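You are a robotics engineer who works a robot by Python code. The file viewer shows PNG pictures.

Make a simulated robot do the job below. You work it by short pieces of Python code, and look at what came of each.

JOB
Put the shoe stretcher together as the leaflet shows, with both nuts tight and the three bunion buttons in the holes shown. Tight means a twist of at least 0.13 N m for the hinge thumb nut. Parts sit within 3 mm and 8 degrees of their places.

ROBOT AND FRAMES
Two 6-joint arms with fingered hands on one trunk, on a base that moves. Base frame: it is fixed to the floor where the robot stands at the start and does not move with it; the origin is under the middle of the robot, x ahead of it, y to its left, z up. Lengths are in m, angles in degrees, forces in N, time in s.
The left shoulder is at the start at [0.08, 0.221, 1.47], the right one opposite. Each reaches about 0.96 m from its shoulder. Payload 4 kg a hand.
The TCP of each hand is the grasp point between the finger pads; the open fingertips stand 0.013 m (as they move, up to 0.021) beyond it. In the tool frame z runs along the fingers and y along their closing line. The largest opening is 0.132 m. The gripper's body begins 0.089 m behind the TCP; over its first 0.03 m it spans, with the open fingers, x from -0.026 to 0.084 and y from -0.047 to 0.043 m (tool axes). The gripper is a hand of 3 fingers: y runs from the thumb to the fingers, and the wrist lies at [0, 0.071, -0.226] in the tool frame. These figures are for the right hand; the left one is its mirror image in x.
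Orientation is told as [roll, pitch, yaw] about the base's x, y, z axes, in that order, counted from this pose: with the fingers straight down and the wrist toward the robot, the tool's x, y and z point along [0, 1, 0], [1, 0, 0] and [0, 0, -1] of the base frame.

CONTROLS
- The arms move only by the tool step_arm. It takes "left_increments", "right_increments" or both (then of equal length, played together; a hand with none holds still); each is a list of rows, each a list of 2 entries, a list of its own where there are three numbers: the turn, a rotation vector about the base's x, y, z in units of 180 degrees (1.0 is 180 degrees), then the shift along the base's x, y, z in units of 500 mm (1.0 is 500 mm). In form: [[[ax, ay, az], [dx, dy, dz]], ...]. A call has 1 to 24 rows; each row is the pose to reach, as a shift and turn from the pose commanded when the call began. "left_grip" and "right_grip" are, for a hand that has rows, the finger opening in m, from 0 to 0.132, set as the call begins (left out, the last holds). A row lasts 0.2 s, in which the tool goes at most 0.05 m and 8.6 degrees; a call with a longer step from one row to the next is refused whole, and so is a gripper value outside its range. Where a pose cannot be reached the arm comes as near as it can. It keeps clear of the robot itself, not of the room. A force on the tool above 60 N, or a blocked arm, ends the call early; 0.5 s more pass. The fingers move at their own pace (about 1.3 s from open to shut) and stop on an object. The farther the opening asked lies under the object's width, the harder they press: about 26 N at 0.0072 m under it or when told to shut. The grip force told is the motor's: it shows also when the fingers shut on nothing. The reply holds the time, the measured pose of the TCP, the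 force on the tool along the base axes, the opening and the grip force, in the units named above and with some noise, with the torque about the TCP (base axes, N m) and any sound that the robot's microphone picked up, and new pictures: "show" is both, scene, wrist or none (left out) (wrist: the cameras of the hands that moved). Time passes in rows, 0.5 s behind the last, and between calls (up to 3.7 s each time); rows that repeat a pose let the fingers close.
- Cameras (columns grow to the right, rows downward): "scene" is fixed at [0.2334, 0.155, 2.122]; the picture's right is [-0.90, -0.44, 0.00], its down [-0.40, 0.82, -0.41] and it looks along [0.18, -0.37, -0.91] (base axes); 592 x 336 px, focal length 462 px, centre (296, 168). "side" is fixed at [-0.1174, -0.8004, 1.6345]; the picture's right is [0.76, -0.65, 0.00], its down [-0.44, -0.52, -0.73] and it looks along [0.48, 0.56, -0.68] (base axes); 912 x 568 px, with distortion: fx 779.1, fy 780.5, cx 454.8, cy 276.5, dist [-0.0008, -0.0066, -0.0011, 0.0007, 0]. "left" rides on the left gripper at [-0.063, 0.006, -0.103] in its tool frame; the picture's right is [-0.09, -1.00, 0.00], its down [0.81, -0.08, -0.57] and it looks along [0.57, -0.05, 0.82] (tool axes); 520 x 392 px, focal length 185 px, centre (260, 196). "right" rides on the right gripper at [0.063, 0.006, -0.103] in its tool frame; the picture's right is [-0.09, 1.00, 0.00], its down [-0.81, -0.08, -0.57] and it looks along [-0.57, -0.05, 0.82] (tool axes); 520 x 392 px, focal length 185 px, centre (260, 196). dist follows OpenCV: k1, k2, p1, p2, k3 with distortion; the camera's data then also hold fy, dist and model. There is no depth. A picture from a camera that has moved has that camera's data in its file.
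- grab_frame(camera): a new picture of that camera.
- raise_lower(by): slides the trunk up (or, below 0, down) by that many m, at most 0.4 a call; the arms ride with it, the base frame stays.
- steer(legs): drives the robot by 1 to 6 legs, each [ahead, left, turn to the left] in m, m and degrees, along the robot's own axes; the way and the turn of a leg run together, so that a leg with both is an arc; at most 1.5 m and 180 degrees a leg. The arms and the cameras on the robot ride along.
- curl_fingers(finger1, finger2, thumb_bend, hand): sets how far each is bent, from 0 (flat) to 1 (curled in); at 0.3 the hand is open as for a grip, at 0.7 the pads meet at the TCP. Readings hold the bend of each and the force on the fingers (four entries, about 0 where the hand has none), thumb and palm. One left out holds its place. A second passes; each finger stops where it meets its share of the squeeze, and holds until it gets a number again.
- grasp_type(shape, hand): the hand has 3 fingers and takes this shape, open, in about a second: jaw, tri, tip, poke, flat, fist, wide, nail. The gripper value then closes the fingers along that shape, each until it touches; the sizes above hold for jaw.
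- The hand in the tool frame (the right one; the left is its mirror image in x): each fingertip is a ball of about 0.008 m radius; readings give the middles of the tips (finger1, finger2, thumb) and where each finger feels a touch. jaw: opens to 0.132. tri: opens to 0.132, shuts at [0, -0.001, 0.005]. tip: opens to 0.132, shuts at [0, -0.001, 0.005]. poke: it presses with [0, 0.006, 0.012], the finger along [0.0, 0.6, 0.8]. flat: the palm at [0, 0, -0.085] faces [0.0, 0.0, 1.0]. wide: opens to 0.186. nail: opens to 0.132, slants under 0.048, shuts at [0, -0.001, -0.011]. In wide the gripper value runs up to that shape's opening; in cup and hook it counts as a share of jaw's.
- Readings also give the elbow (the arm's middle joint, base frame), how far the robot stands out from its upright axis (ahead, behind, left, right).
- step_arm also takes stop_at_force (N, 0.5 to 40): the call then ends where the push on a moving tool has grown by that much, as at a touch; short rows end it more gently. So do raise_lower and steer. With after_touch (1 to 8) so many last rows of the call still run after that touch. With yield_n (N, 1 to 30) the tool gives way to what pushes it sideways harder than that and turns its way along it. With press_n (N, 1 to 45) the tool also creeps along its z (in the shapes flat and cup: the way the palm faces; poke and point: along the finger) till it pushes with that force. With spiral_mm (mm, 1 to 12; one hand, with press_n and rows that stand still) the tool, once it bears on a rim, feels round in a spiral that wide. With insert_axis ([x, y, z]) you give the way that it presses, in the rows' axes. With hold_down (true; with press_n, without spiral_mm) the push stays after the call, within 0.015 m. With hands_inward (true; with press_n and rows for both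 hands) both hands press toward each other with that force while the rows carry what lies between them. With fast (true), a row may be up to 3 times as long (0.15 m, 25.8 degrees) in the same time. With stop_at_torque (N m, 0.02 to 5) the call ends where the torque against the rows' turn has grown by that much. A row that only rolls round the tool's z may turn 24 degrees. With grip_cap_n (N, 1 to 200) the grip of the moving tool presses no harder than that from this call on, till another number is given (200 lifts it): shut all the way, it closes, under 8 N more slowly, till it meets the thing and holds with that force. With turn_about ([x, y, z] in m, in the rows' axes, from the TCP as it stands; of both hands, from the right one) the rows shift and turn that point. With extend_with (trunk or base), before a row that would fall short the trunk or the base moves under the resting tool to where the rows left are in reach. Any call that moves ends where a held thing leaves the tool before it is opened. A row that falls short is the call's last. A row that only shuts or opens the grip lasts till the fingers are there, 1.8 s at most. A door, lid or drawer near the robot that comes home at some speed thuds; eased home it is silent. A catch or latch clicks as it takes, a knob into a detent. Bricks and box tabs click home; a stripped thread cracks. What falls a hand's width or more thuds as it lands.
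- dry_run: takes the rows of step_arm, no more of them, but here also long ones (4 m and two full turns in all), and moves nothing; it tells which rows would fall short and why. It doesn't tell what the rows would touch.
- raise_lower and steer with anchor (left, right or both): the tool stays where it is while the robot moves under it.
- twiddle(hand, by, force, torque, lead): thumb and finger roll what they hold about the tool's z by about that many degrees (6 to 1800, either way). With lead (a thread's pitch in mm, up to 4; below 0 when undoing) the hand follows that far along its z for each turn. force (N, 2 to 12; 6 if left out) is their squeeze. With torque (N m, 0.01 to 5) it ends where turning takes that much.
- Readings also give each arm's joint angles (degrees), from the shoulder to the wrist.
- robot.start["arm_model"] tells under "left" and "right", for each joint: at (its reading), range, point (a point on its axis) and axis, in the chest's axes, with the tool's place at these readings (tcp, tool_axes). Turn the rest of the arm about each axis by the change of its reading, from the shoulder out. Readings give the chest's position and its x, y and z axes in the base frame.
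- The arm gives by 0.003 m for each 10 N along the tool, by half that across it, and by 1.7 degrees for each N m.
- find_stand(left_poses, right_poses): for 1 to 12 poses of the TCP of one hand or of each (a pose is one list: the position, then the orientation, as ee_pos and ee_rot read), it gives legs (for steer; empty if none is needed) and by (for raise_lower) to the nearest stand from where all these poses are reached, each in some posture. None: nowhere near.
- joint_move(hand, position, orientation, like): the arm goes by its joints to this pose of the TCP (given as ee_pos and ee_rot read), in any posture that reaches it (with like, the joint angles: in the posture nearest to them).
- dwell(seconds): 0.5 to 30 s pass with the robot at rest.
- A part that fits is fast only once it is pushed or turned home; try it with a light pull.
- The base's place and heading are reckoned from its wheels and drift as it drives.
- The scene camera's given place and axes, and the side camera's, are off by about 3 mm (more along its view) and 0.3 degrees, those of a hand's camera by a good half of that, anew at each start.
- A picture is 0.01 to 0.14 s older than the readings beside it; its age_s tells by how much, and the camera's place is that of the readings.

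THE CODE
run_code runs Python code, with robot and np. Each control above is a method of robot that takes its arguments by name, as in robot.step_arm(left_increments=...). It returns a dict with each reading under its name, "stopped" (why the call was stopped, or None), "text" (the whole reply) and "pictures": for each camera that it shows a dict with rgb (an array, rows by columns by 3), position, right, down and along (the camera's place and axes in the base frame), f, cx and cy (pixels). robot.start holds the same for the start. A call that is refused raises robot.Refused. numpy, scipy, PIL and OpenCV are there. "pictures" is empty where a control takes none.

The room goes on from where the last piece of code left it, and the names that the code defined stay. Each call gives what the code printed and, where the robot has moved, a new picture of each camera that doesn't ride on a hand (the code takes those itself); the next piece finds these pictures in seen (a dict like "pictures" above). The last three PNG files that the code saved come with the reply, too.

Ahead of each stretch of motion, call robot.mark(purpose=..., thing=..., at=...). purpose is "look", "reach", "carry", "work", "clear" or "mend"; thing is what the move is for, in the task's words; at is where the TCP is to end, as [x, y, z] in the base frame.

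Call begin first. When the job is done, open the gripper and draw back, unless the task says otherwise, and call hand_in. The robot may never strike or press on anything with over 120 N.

Request:
begin()

```text
The code runs in /workdir/runs/start0.
time: 0.0
left_ee_pos: [0.5287, 0.6837, 1.0494]
left_ee_rot: [0.0, 0.0, -0.1]
left_force: [0.1, 1.2, -0.2]
left_moment: [-0.04, -0.01, 0.04]
left_gripper_width: 0.132
left_grasp_force: 0.2
left_shape: jaw
left_bend: [0.3, 0.3, 0.3]
left_finger forces: [0.1, 0.1, 0.0, 0.0, 0.1, 0.0]
left_fingertips: [[-0.0112, 0.0738, 0.0049], [0.0117, 0.0738, 0.0038], [-0.0006, -0.0749, 0.0036]]
left_joint angles: [41.8, 63.8, 0.0, 22.3, -28.1, -115.1, -47.2]
left_elbow: [0.3432, 0.4573, 1.3364]
right_ee_pos: [0.5295, -0.681, 1.0501]
right_ee_rot: [0.0, 0.1, 0.0]
right_force: [0.6, -0.7, 0.3]
right_moment: [-0.03, -0.01, 0.0]
right_gripper_width: 0.1318
right_grasp_force: 0.0
right_shape: jaw
right_bend: [0.3, 0.3, 0.3]
right_finger forces: [0.0, 0.1, 0.1, 0.1, 0.0, 0.0]
right_fingertips: [[0.0114, 0.0745, 0.0043], [-0.012, 0.0738, 0.0049], [0.0007, -0.0745, 0.0038]]
right_joint angles: [41.8, 63.5, 0.0, 23.0, -28.3, -115.6, -47.5]
right_elbow: [0.3435, -0.4562, 1.337]
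trunk travel left (down, up): [-0.722, 0.118]
robot x, y, heading: [0.0001, 0.0015, -0.0]
stands out: [0.667, 0.29, 0.738, 0.738]
chest position: [0.0045, -0.0011, 1.4703]
chest axes: [[1.0, 0.0, -0.0034], [0.0, 1.0, 0.0], [0.0034, 0.0, 1.0]]
at 0 s; pictures: scene, side
```

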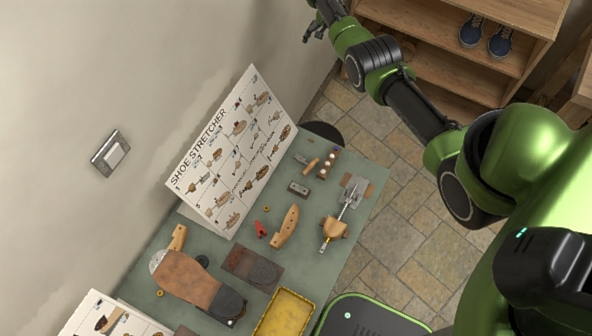

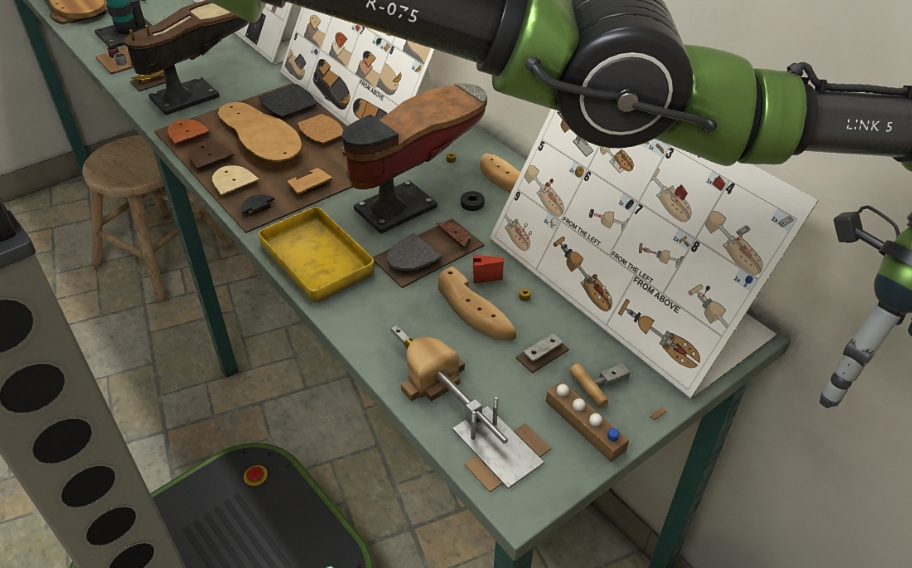

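```python
from PIL import Image
import cv2, json
print(robot.start.keys())
for k,v in robot.start['pictures'].items():
    print(k,{a:(b if a!='rgb' else b.shape) for a,b in v.items()})
print(robot.start['arm_model'])
def save(name,rgb,box=None,s=1):
    im=Image.fromarray(rgb)
    if box: im=im.crop(box)
    im=im.resize((int(im.width*s),int(im.height*s)),Image.LANCZOS)
    im.save(name)
P=robot.start['pictures']
save('a.png',P['side']['rgb'],(480,90,830,410),4)
save('b.png',P['scene']['rgb'],(140,50,400,290),5)
save('c.png',P['side']['rgb'],(370,130,690,500),3.5)
```

```text
dict_keys(['stopped', 'text', 'time', 'left_ee_pos', 'left_ee_rot', 'left_force', 'left_moment', 'left_gripper_width', 'left_grasp_force', 'left_shape', 'left_bend', 'left_finger forces', 'left_fingertips', 'left_joint angles', 'left_elbow', 'right_ee_pos', 'right_ee_rot', 'right_force', 'right_moment', 'right_gripper_width', 'right_grasp_force', 'right_shape', 'right_bend', 'right_finger forces', 'right_fingertips', 'right_joint angles', 'right_elbow', 'trunk travel left (down, up)', 'robot x, y, heading', 'stands out', 'chest position', 'chest axes', 'pictures', 'arm_model'])
scene {'position': array([0.2334, 0.155 , 2.122 ]), 'right': array([-0.8992, -0.4376,  0.    ]), 'down': array([-0.3985,  0.8188, -0.4132]), 'along': array([ 0.1808, -0.3715, -0.9106]), 'f': 461.6, 'cx': 296.0, 'cy': 168.0, 'age_s': 0.08, 'rgb': (336, 592, 3)}
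right {'position': array([ 0.5348, -0.6201,  1.1537]), 'right': array([ 0.9957, -0.0929, -0.001 ]), 'down': array([-0.0756, -0.8147,  0.575 ]), 'along': array([-0.0542, -0.5724, -0.8182]), 'f': 185.2, 'cx': 260.0, 'cy': 196.0, 'age_s': 0.025, 'rgb': (392, 520, 3)}
left {'position': array([0.5363, 0.6184, 1.1531]), 'right': array([-0.9958, -0.0923,  0.0025]), 'down': array([-0.0741,  0.8154,  0.5742]), 'along': array([-0.055 ,  0.5715, -0.8187]), 'f': 185.2, 'cx': 260.0, 'cy': 196.0, 'age_s': 0.046, 'rgb': (392, 520, 3)}
side {'position': array([-0.1174, -0.8004,  1.6345]), 'right': array([ 0.7597, -0.6503,  0.    ]), 'down': array([-0.4427, -0.5172, -0.7325]), 'along': array([ 0.4763,  0.5564, -0.6808]), 'f': 779.1, 'cx': 454.8, 'cy': 276.5, 'fy': 780.5, 'dist': array([-0.0008, -0.0066, -0.0011,  0.0007,  0.    ]), 'model': 'radial', 'age_s': 0.11, 'rgb': (568, 912, 3)}
{'left': {'at': [41.8, 63.82, 0.0, 22.26, -28.15, -115.14, -47.24], 'range': [[-107.0, 107.0], [-66.0, 124.0], [0.0, 0.0], [2.0, 147.0], [-164.0, 164.0], [-115.0, 115.0], [-172.0, 172.0]], 'point': [[0.0747, 0.2208, 0.104], [0.0751, 0.2208, 0.0004], [0.1505, 0.2881, -0.049], [0.3389, 0.4563, -0.1301], [0.4185, 0.5273, -0.1752], [0.5915, 0.682, -0.1905], [0.5468, 0.6819, -0.2444]], 'axis': [[-0.0034, 0.0, 1.0], [0.6665, -0.7455, 0.0022], [0.0, 0.0, 0.0], [0.6665, -0.7455, 0.0022], [-0.744, -0.665, 0.0659], [0.5652, -0.6788, -0.4688], [0.6388, 0.0005, 0.7694]], 'slides': [False, False, False, False, False, False, False], 'tcp': [0.522, 0.6819, -0.4165], 'tool_axes': [[-0.0004, 1.0, -0.0003], [1.0, 0.0004, 0.0052], [0.0052, -0.0003, -1.0]]}, 'right': {'at': [41.8, 63.54, 0.0, 23.03, -28.26, -115.56, -47.51], 'range': [[-107.0, 107.0], [-66.0, 124.0], [0.0, 0.0], [2.0, 147.0], [-164.0, 164.0], [-115.0, 115.0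], [-172.0, 172.0]], 'point': [[0.0747, -0.2208, 0.104], [0.0751, -0.2208, 0.0004], [0.1503, -0.288, -0.0495], [0.3384, -0.4559, -0.1318], [0.4183, -0.5272, -0.176], [0.5914, -0.6819, -0.1894], [0.5467, -0.6819, -0.2432]], 'axis': [[0.0034, 0.0, -1.0], [-0.6665, -0.7455, -0.0022], [0.0, 0.0, 0.0], [-0.6665, -0.7455, -0.0022], [0.7443, -0.6653, -0.0574], [-0.5675, -0.6755, 0.4707], [-0.6387, 0.0003, -0.7695]], 'slides': [False, False, False, False, False, False, False], 'tcp': [0.5219, -0.6818, -0.4154], 'tool_axes': [[0.0001, 1.0, 0.0003], [1.0, -0.0002, 0.0054], [0.0054, 0.0003, -1.0]]}}
at 0 s; pictures: a.png, b.png, c.png
```

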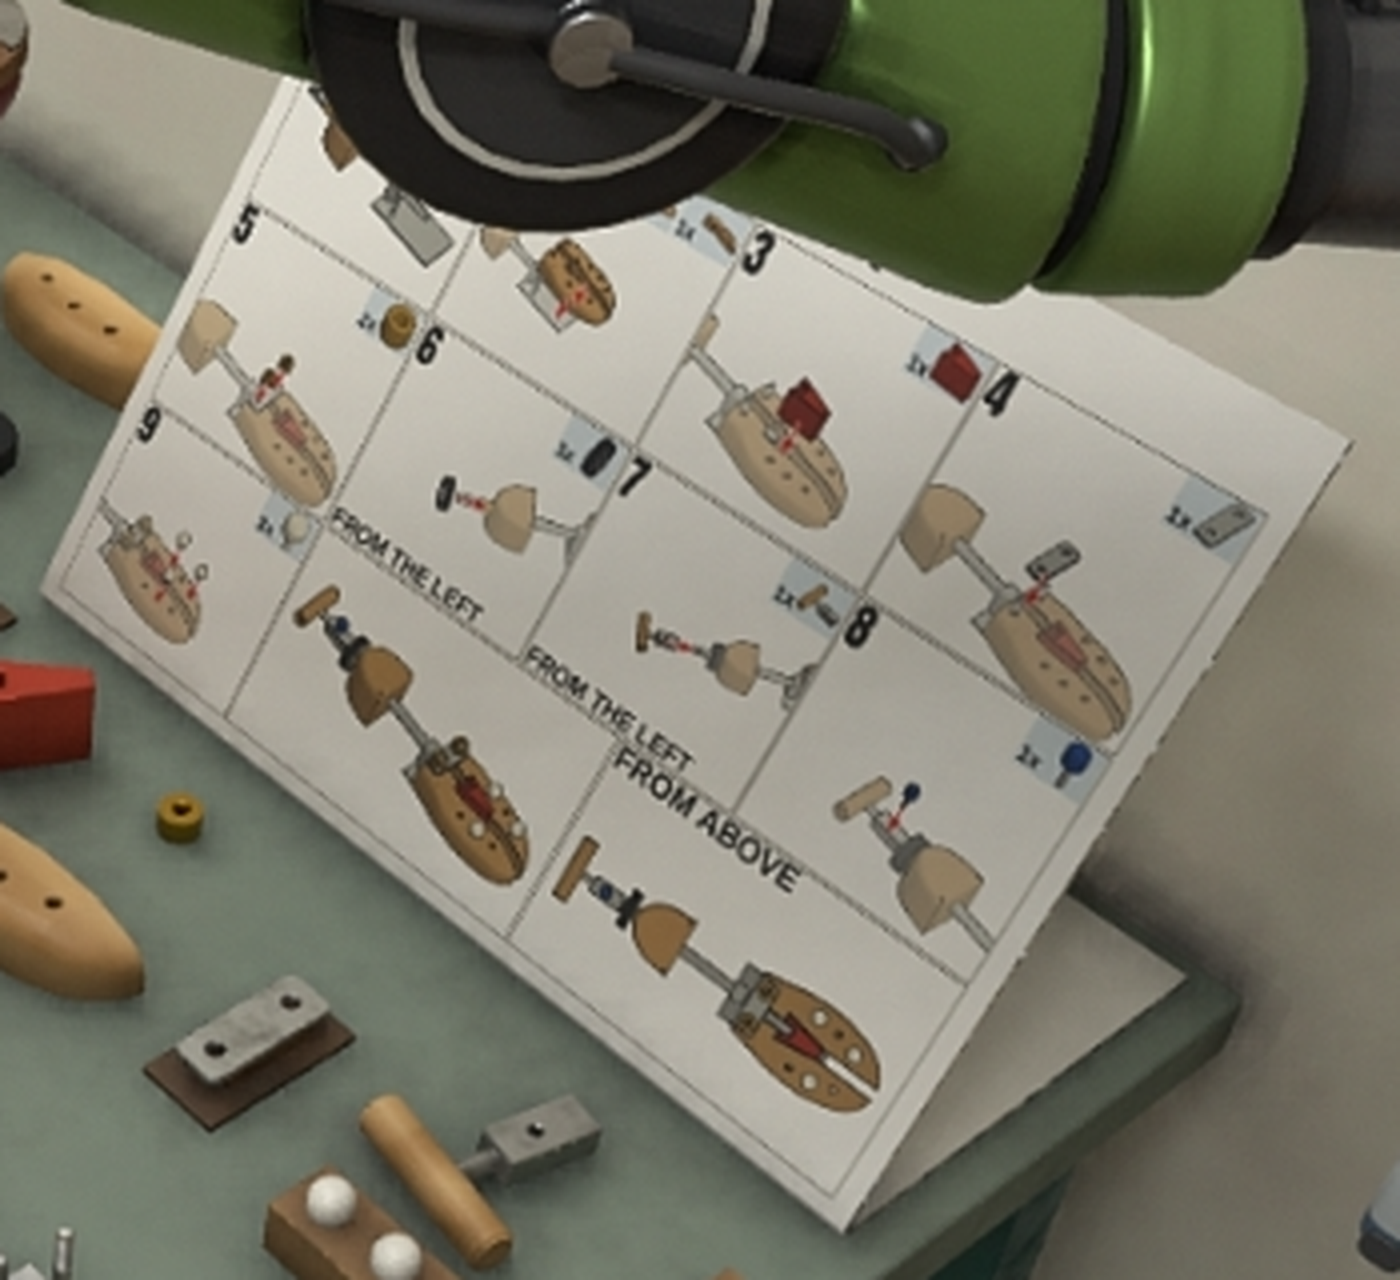

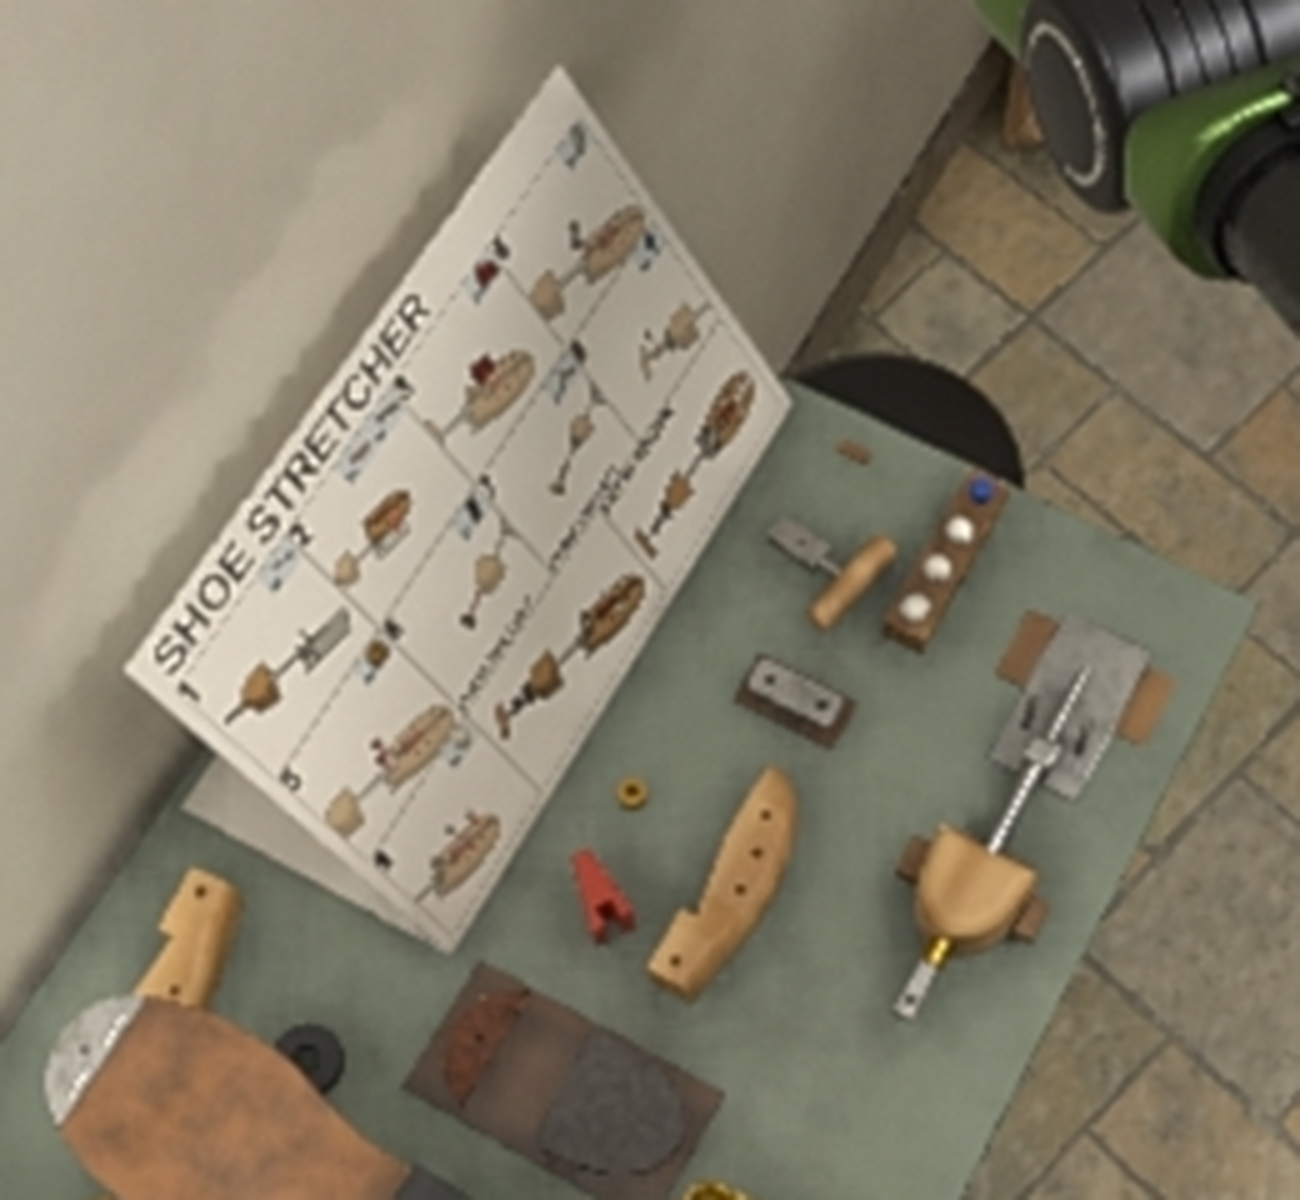

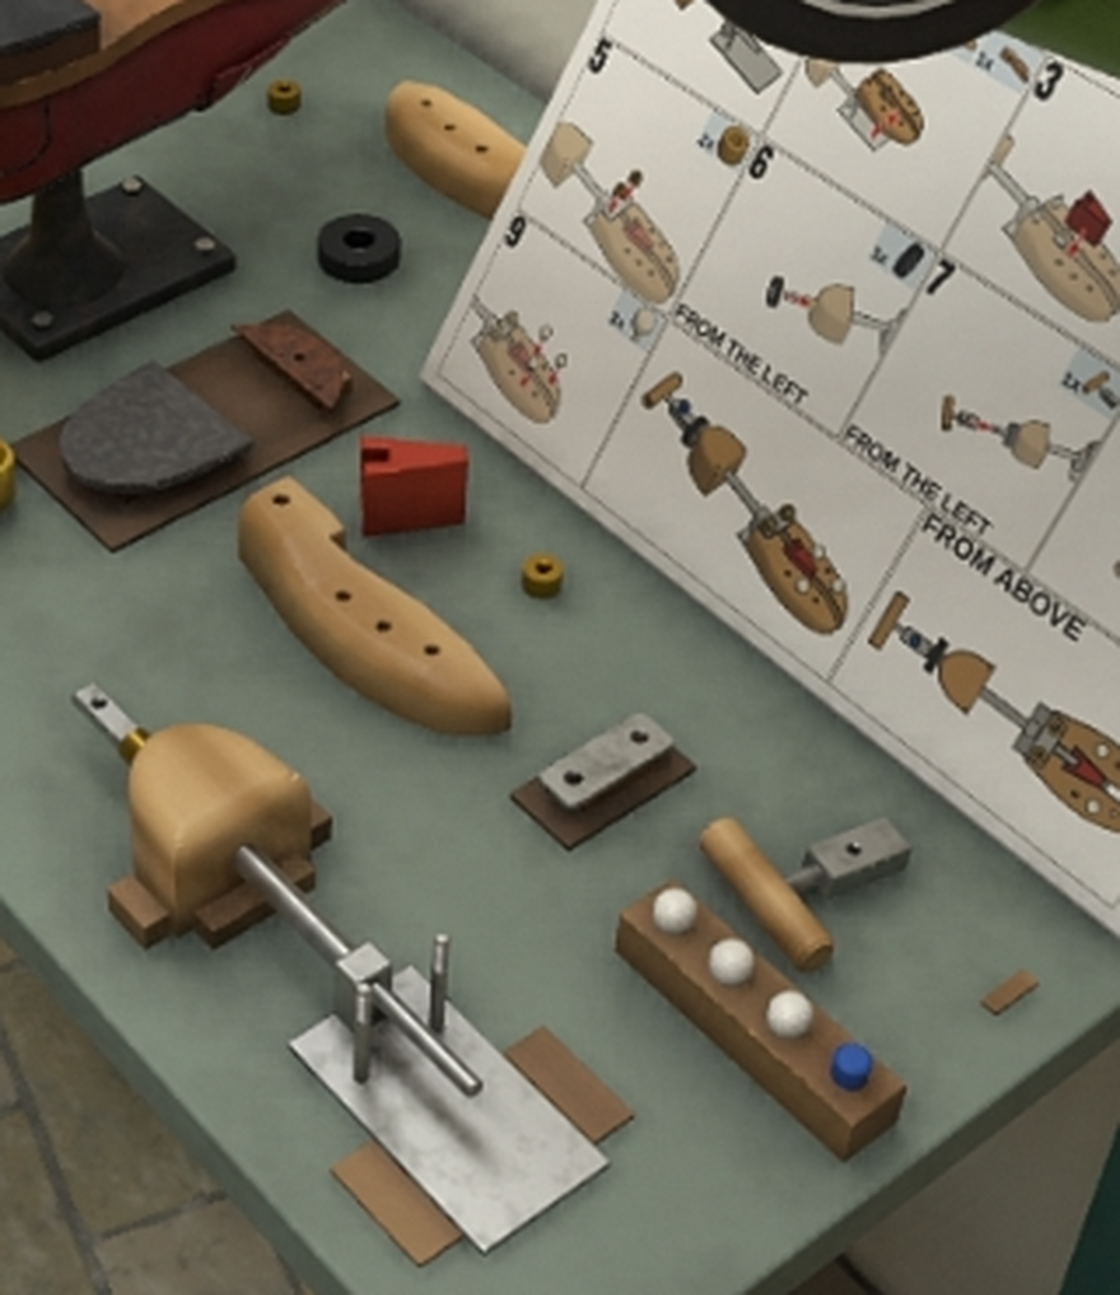

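```python
def avg(cam,n=8):
    fs=[robot.grab_frame(camera=cam) for i in range(n)]
    ps=[f['pictures'][cam] if 'pictures' in f else f for f in fs]
    p=dict(ps[-1]); p['rgb']=np.mean([q['rgb'].astype(float) for q in ps],0).round().astype(np.uint8)
    return p
r=robot.grab_frame(camera='side'); print(r.keys(), r.get('text'))
S0=avg('side',12); C0=avg('scene',12)
R0=avg('right',2); L0=avg('left',2)
save('a.png',np.hstack([L0['rgb'],R0['rgb']]),None,1.5)
save('b.png',C0['rgb'],(155,55,305,245),7)
save('c.png',S0['rgb'],(590,270,730,390),9)
```

```text
dict_keys(['stopped', 'text', 'taken', 'pictures']) taken
at 0 s; pictures: a.png, b.png, c.png
```

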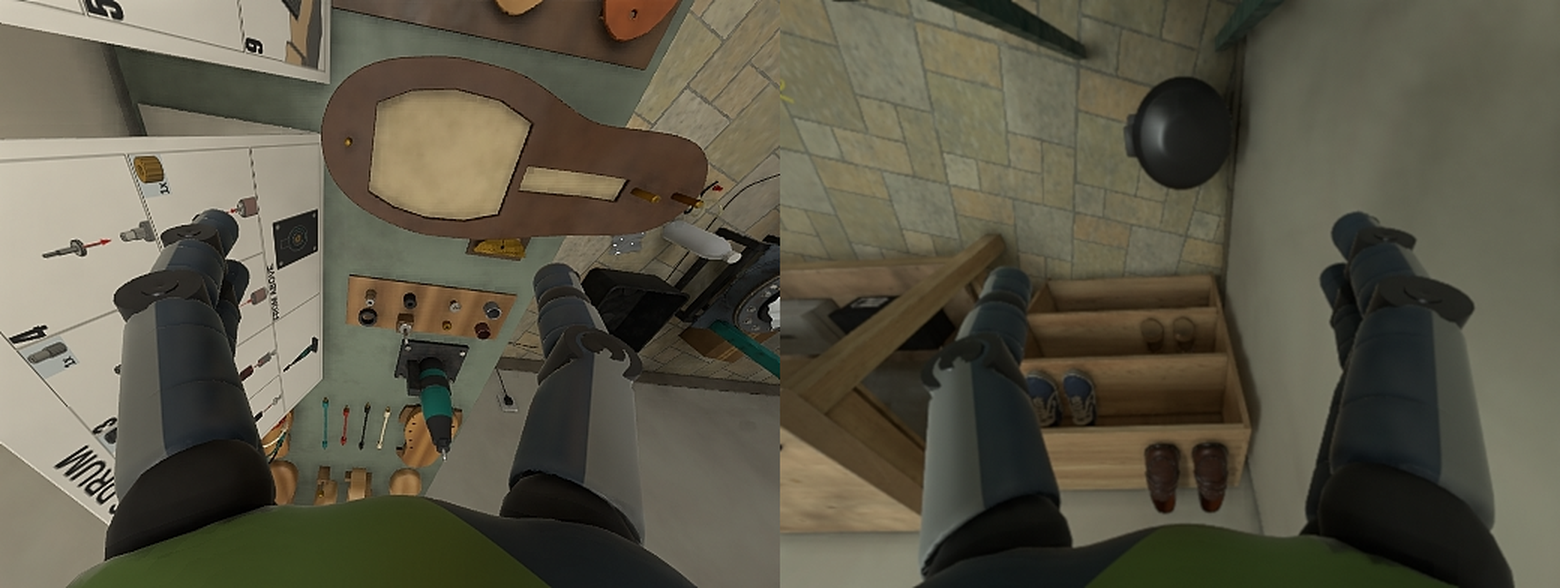

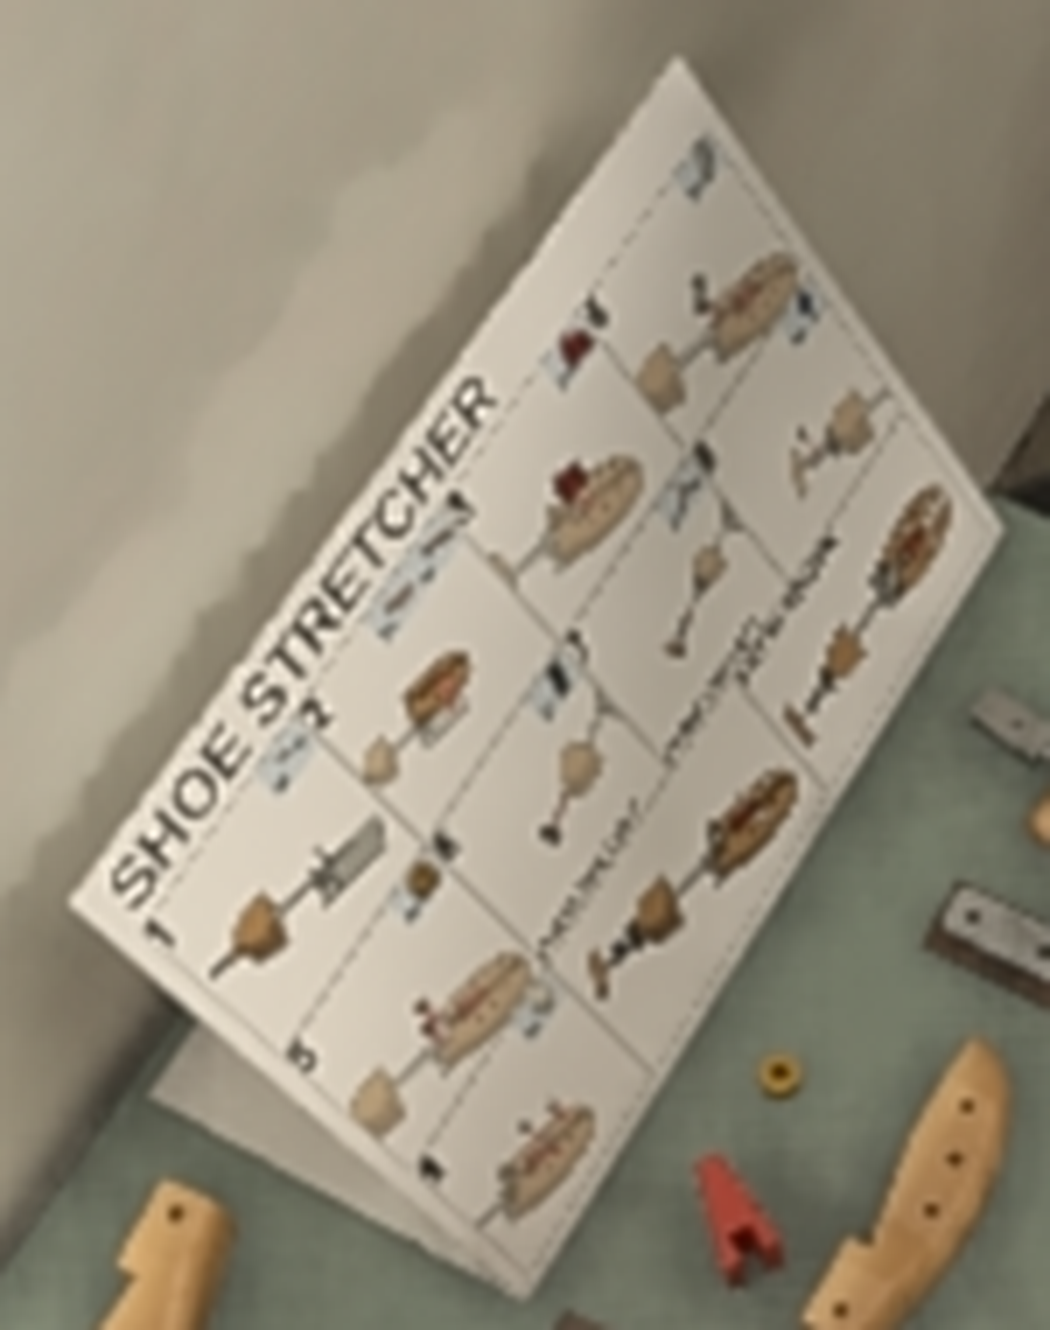

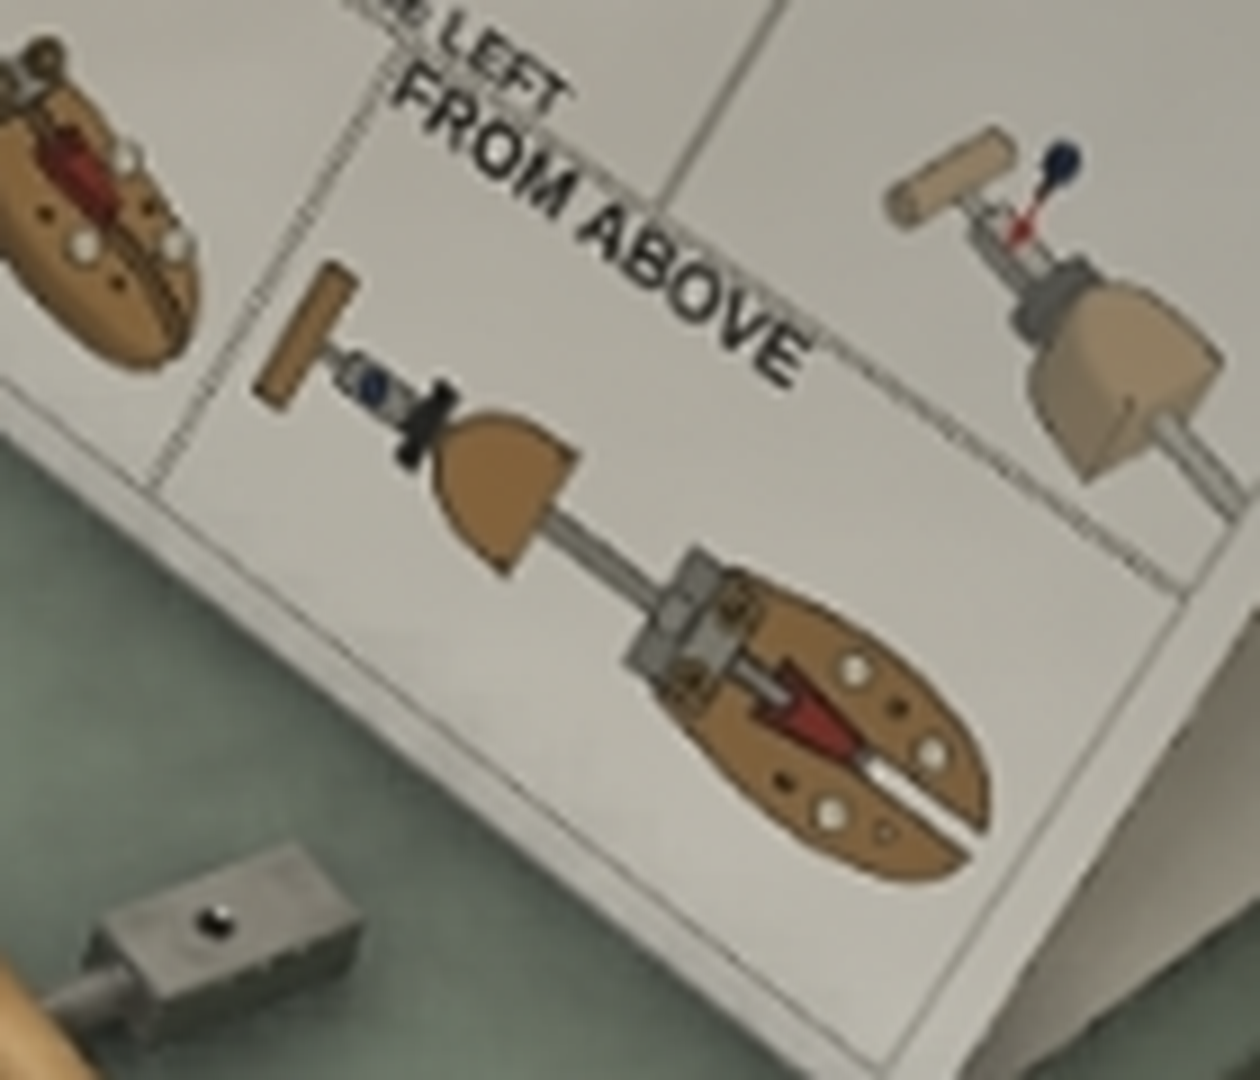

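```python
from PIL import ImageDraw
def K(p): return p['f'],p.get('fy',p['f']),p['cx'],p['cy']
def ray(p,u,v):
    fx,fy,cx,cy=K(p)
    if 'dist' in p:
        q=cv2.undistortPoints(np.array([[[u,v]]],float),np.array([[fx,0,cx],[0,fy,cy],[0,0,1]]),np.array(p['dist'],float))[0,0]
    else: q=[(u-cx)/fx,(v-cy)/fy]
    d=q[0]*np.array(p['right'])+q[1]*np.array(p['down'])+np.array(p['along'])
    return np.array(p['position']),d/np.linalg.norm(d)
def proj(p,X):
    fx,fy,cx,cy=K(p)
    X=np.atleast_2d(np.array(X,float))-p['position']
    c=np.stack([X@p['right'],X@p['down'],X@p['along']],1)
    if 'dist' in p:
        o=cv2.projectPoints(c,np.zeros(3),np.zeros(3),np.array([[fx,0,cx],[0,fy,cy],[0,0,1]]),np.array(p['dist'],float))[0][:,0]
    else: o=np.stack([c[:,0]/c[:,2]*fx+cx,c[:,1]/c[:,2]*fy+cy],1)
    return o if len(o)>1 else o[0]
def onz(p,u,v,z):
    o,d=ray(p,u,v); return o+d*(z-o[2])/d[2]
def tri(*obs):
    A=np.zeros((3,3));b=np.zeros(3);rs=[]
    for p,u,v in obs:
        o,d=ray(p,u,v);M=np.eye(3)-np.outer(d,d);A+=M;b+=M@o;rs.append((o,M))
    X=np.linalg.solve(A,b)
    return X.round(4),[round(float(np.linalg.norm(M@(X-o))),4) for o,M in rs]
def zoom(name,p,box,s,step=10,pts=None):
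    # pixel coords: continuous, pixel i spans i..i+1
    rgb=p['rgb'] if isinstance(p,dict) else p
    im=Image.fromarray(rgb).crop(box); im=im.resize((int(im.width*s),int(im.height*s)),Image.BICUBIC)
    d=ImageDraw.Draw(im)
    for u in range((box[0]//step+1)*step,box[2],step):
        d.line([((u-box[0])*s,0),((u-box[0])*s,8)],fill=(255,255,0)); d.text(((u-box[0])*s+2,8),str(u),fill=(255,255,0))
    for v in range((box[1]//step+1)*step,box[3],step):
        d.line([(0,(v-box[1])*s),(8,(v-box[1])*s)],fill=(255,255,0)); d.text((10,(v-box[1])*s-4),str(v),fill=(255,255,0))
    if pts is not None:
        for u,v in np.atleast_2d(pts):
            x,y=(u-box[0])*s,(v-box[1])*s
            d.line([(x-5,y),(x+5,y)],fill=(255,0,255));d.line([(x,y-5),(x,y+5)],fill=(255,0,255))
    im.save(name)
zoom('a.png',S0,(380,310,560,500),7)
zoom('b.png',C0,(250,130,390,260),10)
zoom('c.png',S0,(430,240,680,470),5.5)
```

```text
at 0 s; pictures: a.png, b.png, c.png
```

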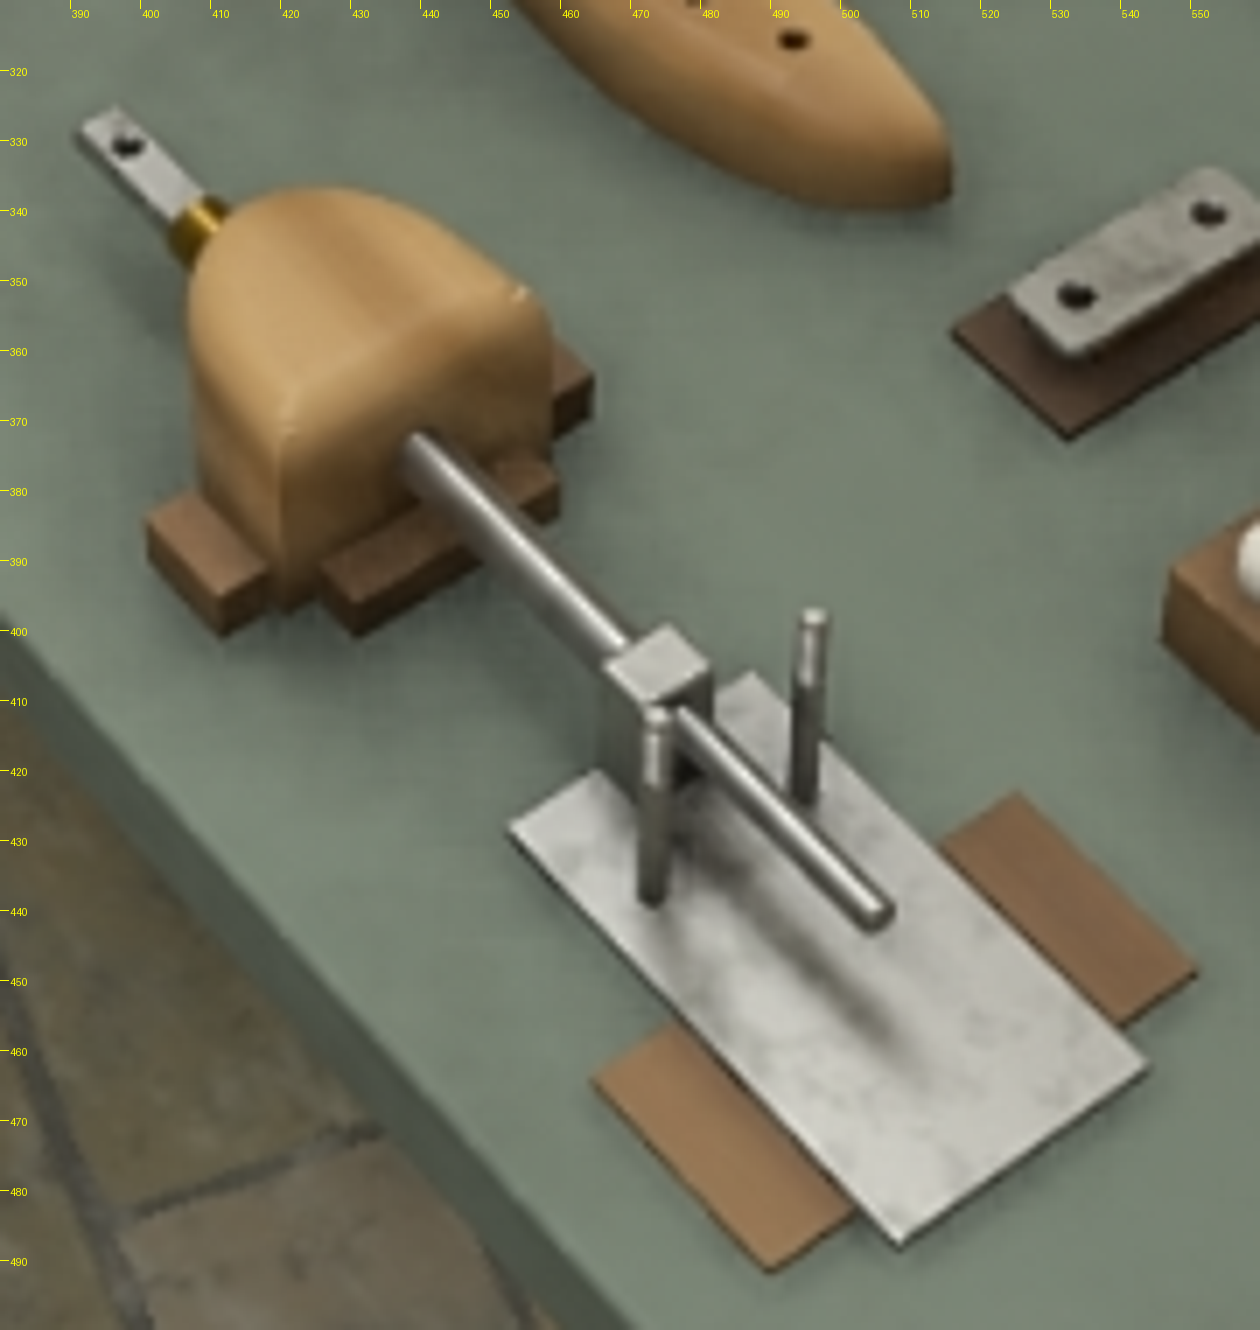

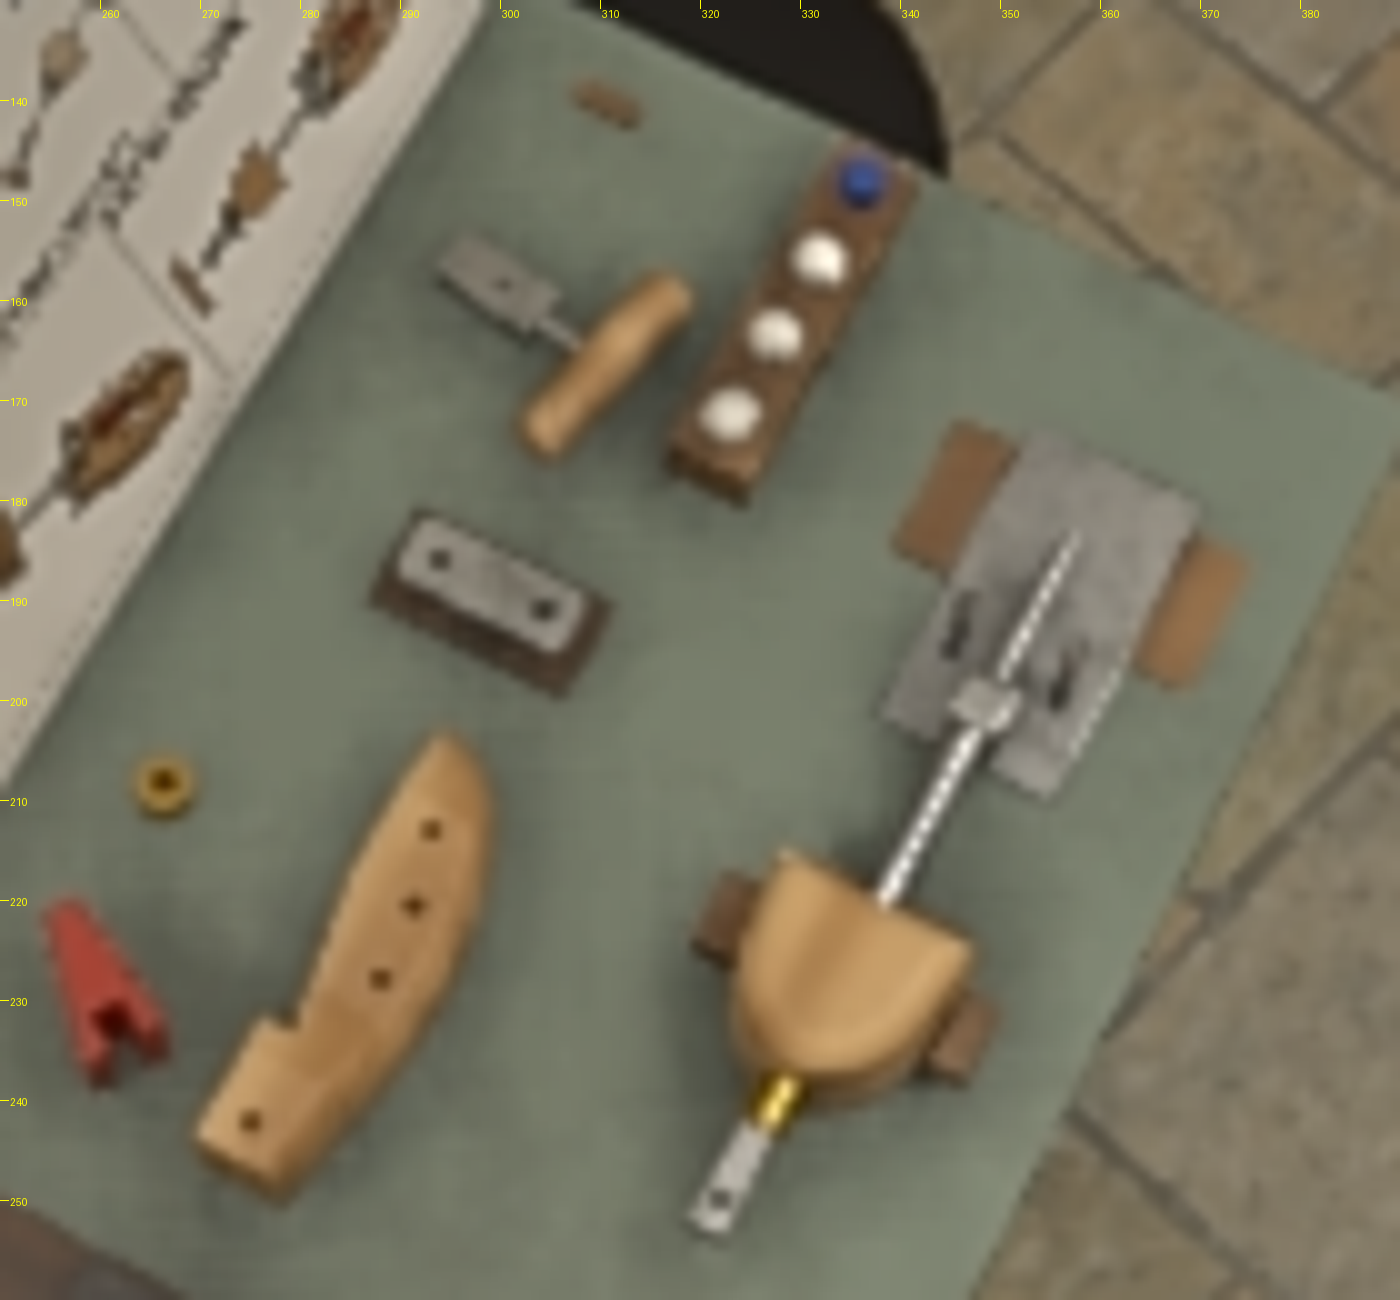

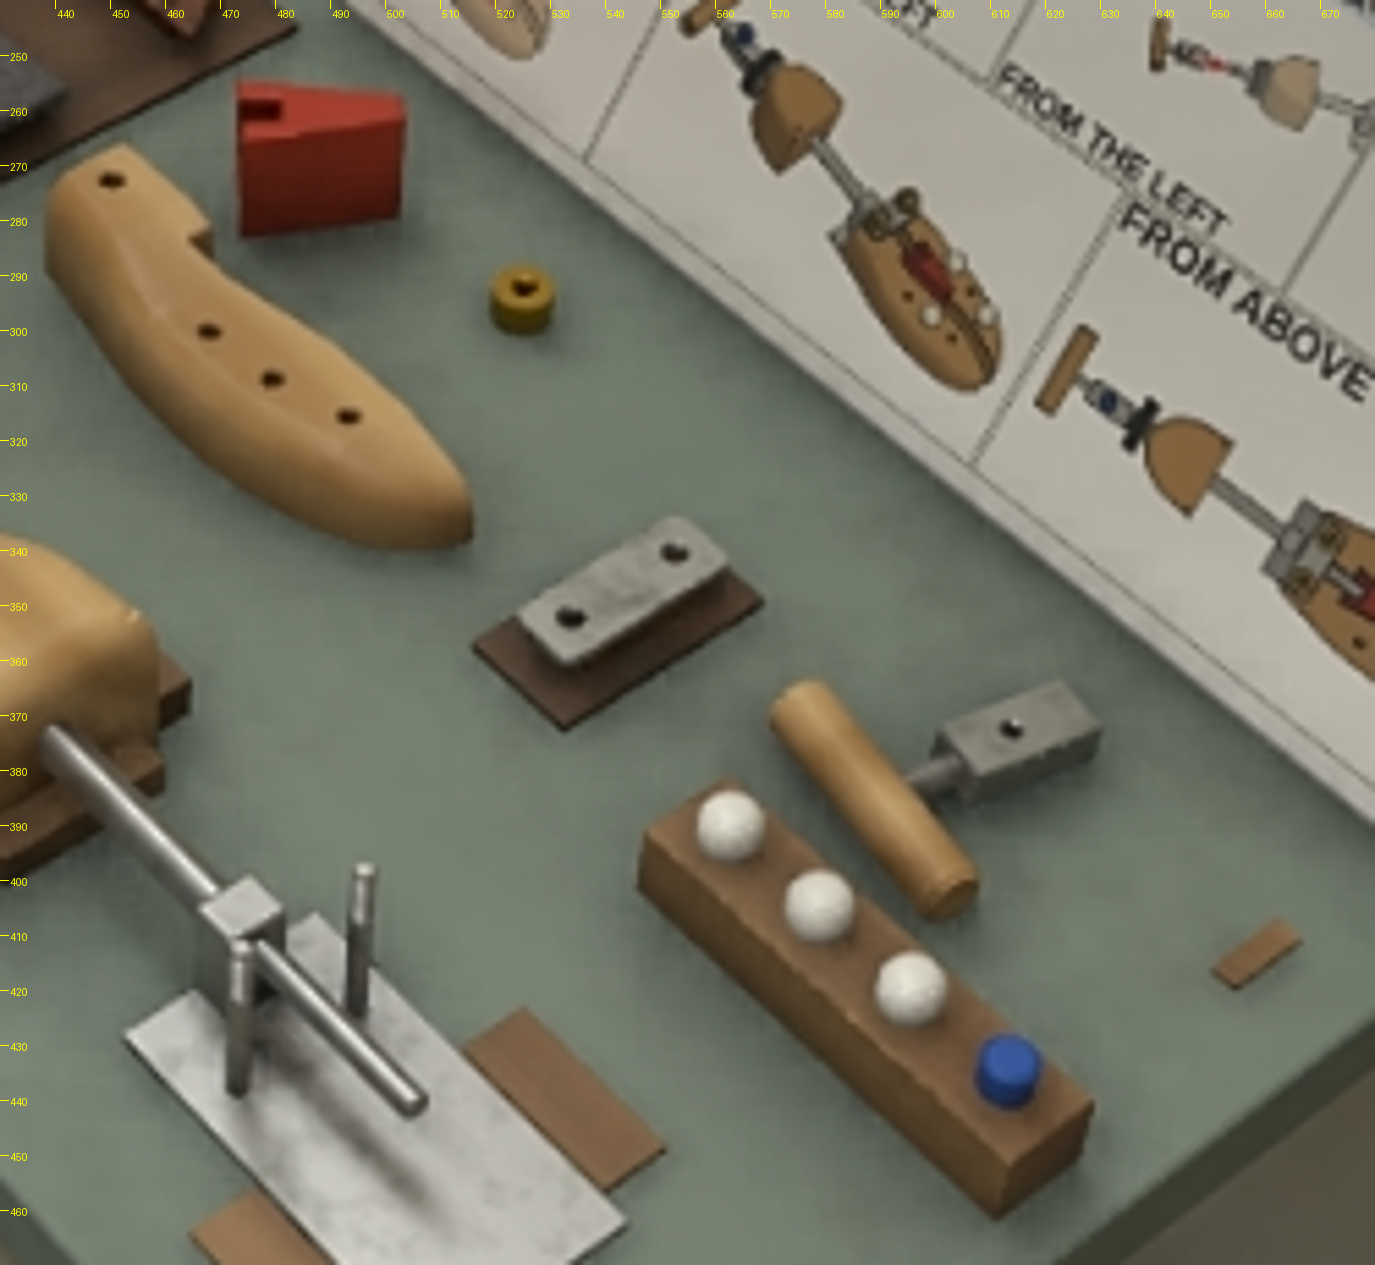

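```python
def sa(x,y): return (S0,380+x/7,310+y/7)
def sc(x,y): return (S0,430+x/5.5,240+y/5.5)
def cb(x,y): return (C0,250+x/10,130+y/10)
F={}
F['tang hole']=tri(sa(128,146),cb(720,1198))
F['plate c near-heel']=tri(sa(508,827),cb(1050,798))
F['plate c far-heel']=tri(sa(752,672),cb(884,712))
F['plate c near toe']=tri(sa(900,1245),cb(1200,505))
F['plate c far toe']=tri(sa(1148,1065),cb(1040,425))
F['block top']=tri(sa(657,665),cb(986,703))
F['rod end']=tri(sa(878,915),cb(1078,535))
F['pin near base']=tri(sa(652,900),cb(1058,700))
F['pin far base']=tri(sa(804,800),cb(952,650))
F['strap h near']=tri(sc(571,617),cb(543,609))
F['strap h far']=tri(sc(675,552),cb(440,559))
F['nut1']=tri(sc(524,287),cb(164,781))
F['A hinge']=tri(sc(112,180),cb(251,1121))
F['A h1']=tri(sc(209,331),cb(380,979))
F['A h2']=tri(sc(273,379),cb(414,906))
F['A h3']=tri(sc(348,416),cb(431,830))
F['handle hole']=tri(sc(1012,729),cb(504,286))
F['b1']=tri(sc(731,825),cb(731,413))
F['b2']=tri(sc(820,905),cb(775,334))
F['b3']=tri(sc(911,988),cb(819,259))
F['blue top']=tri(sc(1009,1058),cb(862,178))
F['scrap']=tri(sc(1256,955),cb(607,105))
F['mat corner']=tri(sc(565,730),cb(608,602))
F['tape']=tri(sa(770,1272),cb(1250,560))
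for k,v in F.items(): print(k,v)
zoom('a.png',S0,(410,130,560,290),8)
zoom('b.png',C0,(135,205,290,320),9)
```

```text
tang hole (array([ 0.312 , -0.1752,  0.8285]), [0.0004, 0.0004])
plate c near-heel (array([ 0.2751, -0.3372,  0.8015]), [0.0002, 0.0002])
plate c far-heel (array([ 0.332 , -0.3406,  0.8028]), [0.0011, 0.0011])
plate c near toe (array([ 0.2708, -0.4474,  0.7987]), [0.0003, 0.0003])
plate c far toe (array([ 0.3271, -0.4502,  0.8013]), [0.0016, 0.0016])
block top (array([ 0.3035, -0.3449,  0.8332]), [0.001, 0.001])
rod end (array([ 0.2997, -0.4088,  0.828 ]), [0.0006, 0.0006])
pin near base (array([ 0.2848, -0.367 ,  0.8018]), [0.0002, 0.0002])
pin far base (array([ 0.3208, -0.3683,  0.8014]), [0.0004, 0.0004])
strap h near (array([ 0.4374, -0.3207,  0.8158]), [0.0009, 0.0009])
strap h far (array([ 0.4732, -0.3221,  0.8156]), [0.0013, 0.0013])
nut1 (array([ 0.5168, -0.2229,  0.8104]), [0.001, 0.001])
A hinge (array([ 0.4418, -0.1357,  0.8345]), [0.0008, 0.0008])
A h1 (array([ 0.4285, -0.1915,  0.8267]), [0.0008, 0.0008])
A h2 (array([ 0.4295, -0.2159,  0.8264]), [0.0009, 0.0009])
A h3 (array([ 0.4352, -0.2391,  0.8266]), [0.0009, 0.0009])
handle hole (array([ 0.4967, -0.4159,  0.8117]), [0.0016, 0.0016])
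b1 (array([ 0.4114, -0.3998,  0.8282]), [0.0009, 0.0009])
b2 (array([ 0.4102, -0.43  ,  0.8281]), [0.0007, 0.0007])
b3 (array([ 0.4086, -0.4597,  0.8277]), [0.0008, 0.0008])
blue top (array([ 0.4075, -0.4892,  0.8325]), [0.001, 0.001])
scrap (array([ 0.4974, -0.4947,  0.7985]), [0.0015, 0.0015])
mat corner (array([ 0.4221, -0.3371,  0.7989]), [0.0002, 0.0002])
tape (array([ 0.2498, -0.4368,  0.7991]), [0.0002, 0.0002])
at 0 s; pictures: a.png, b.png
```

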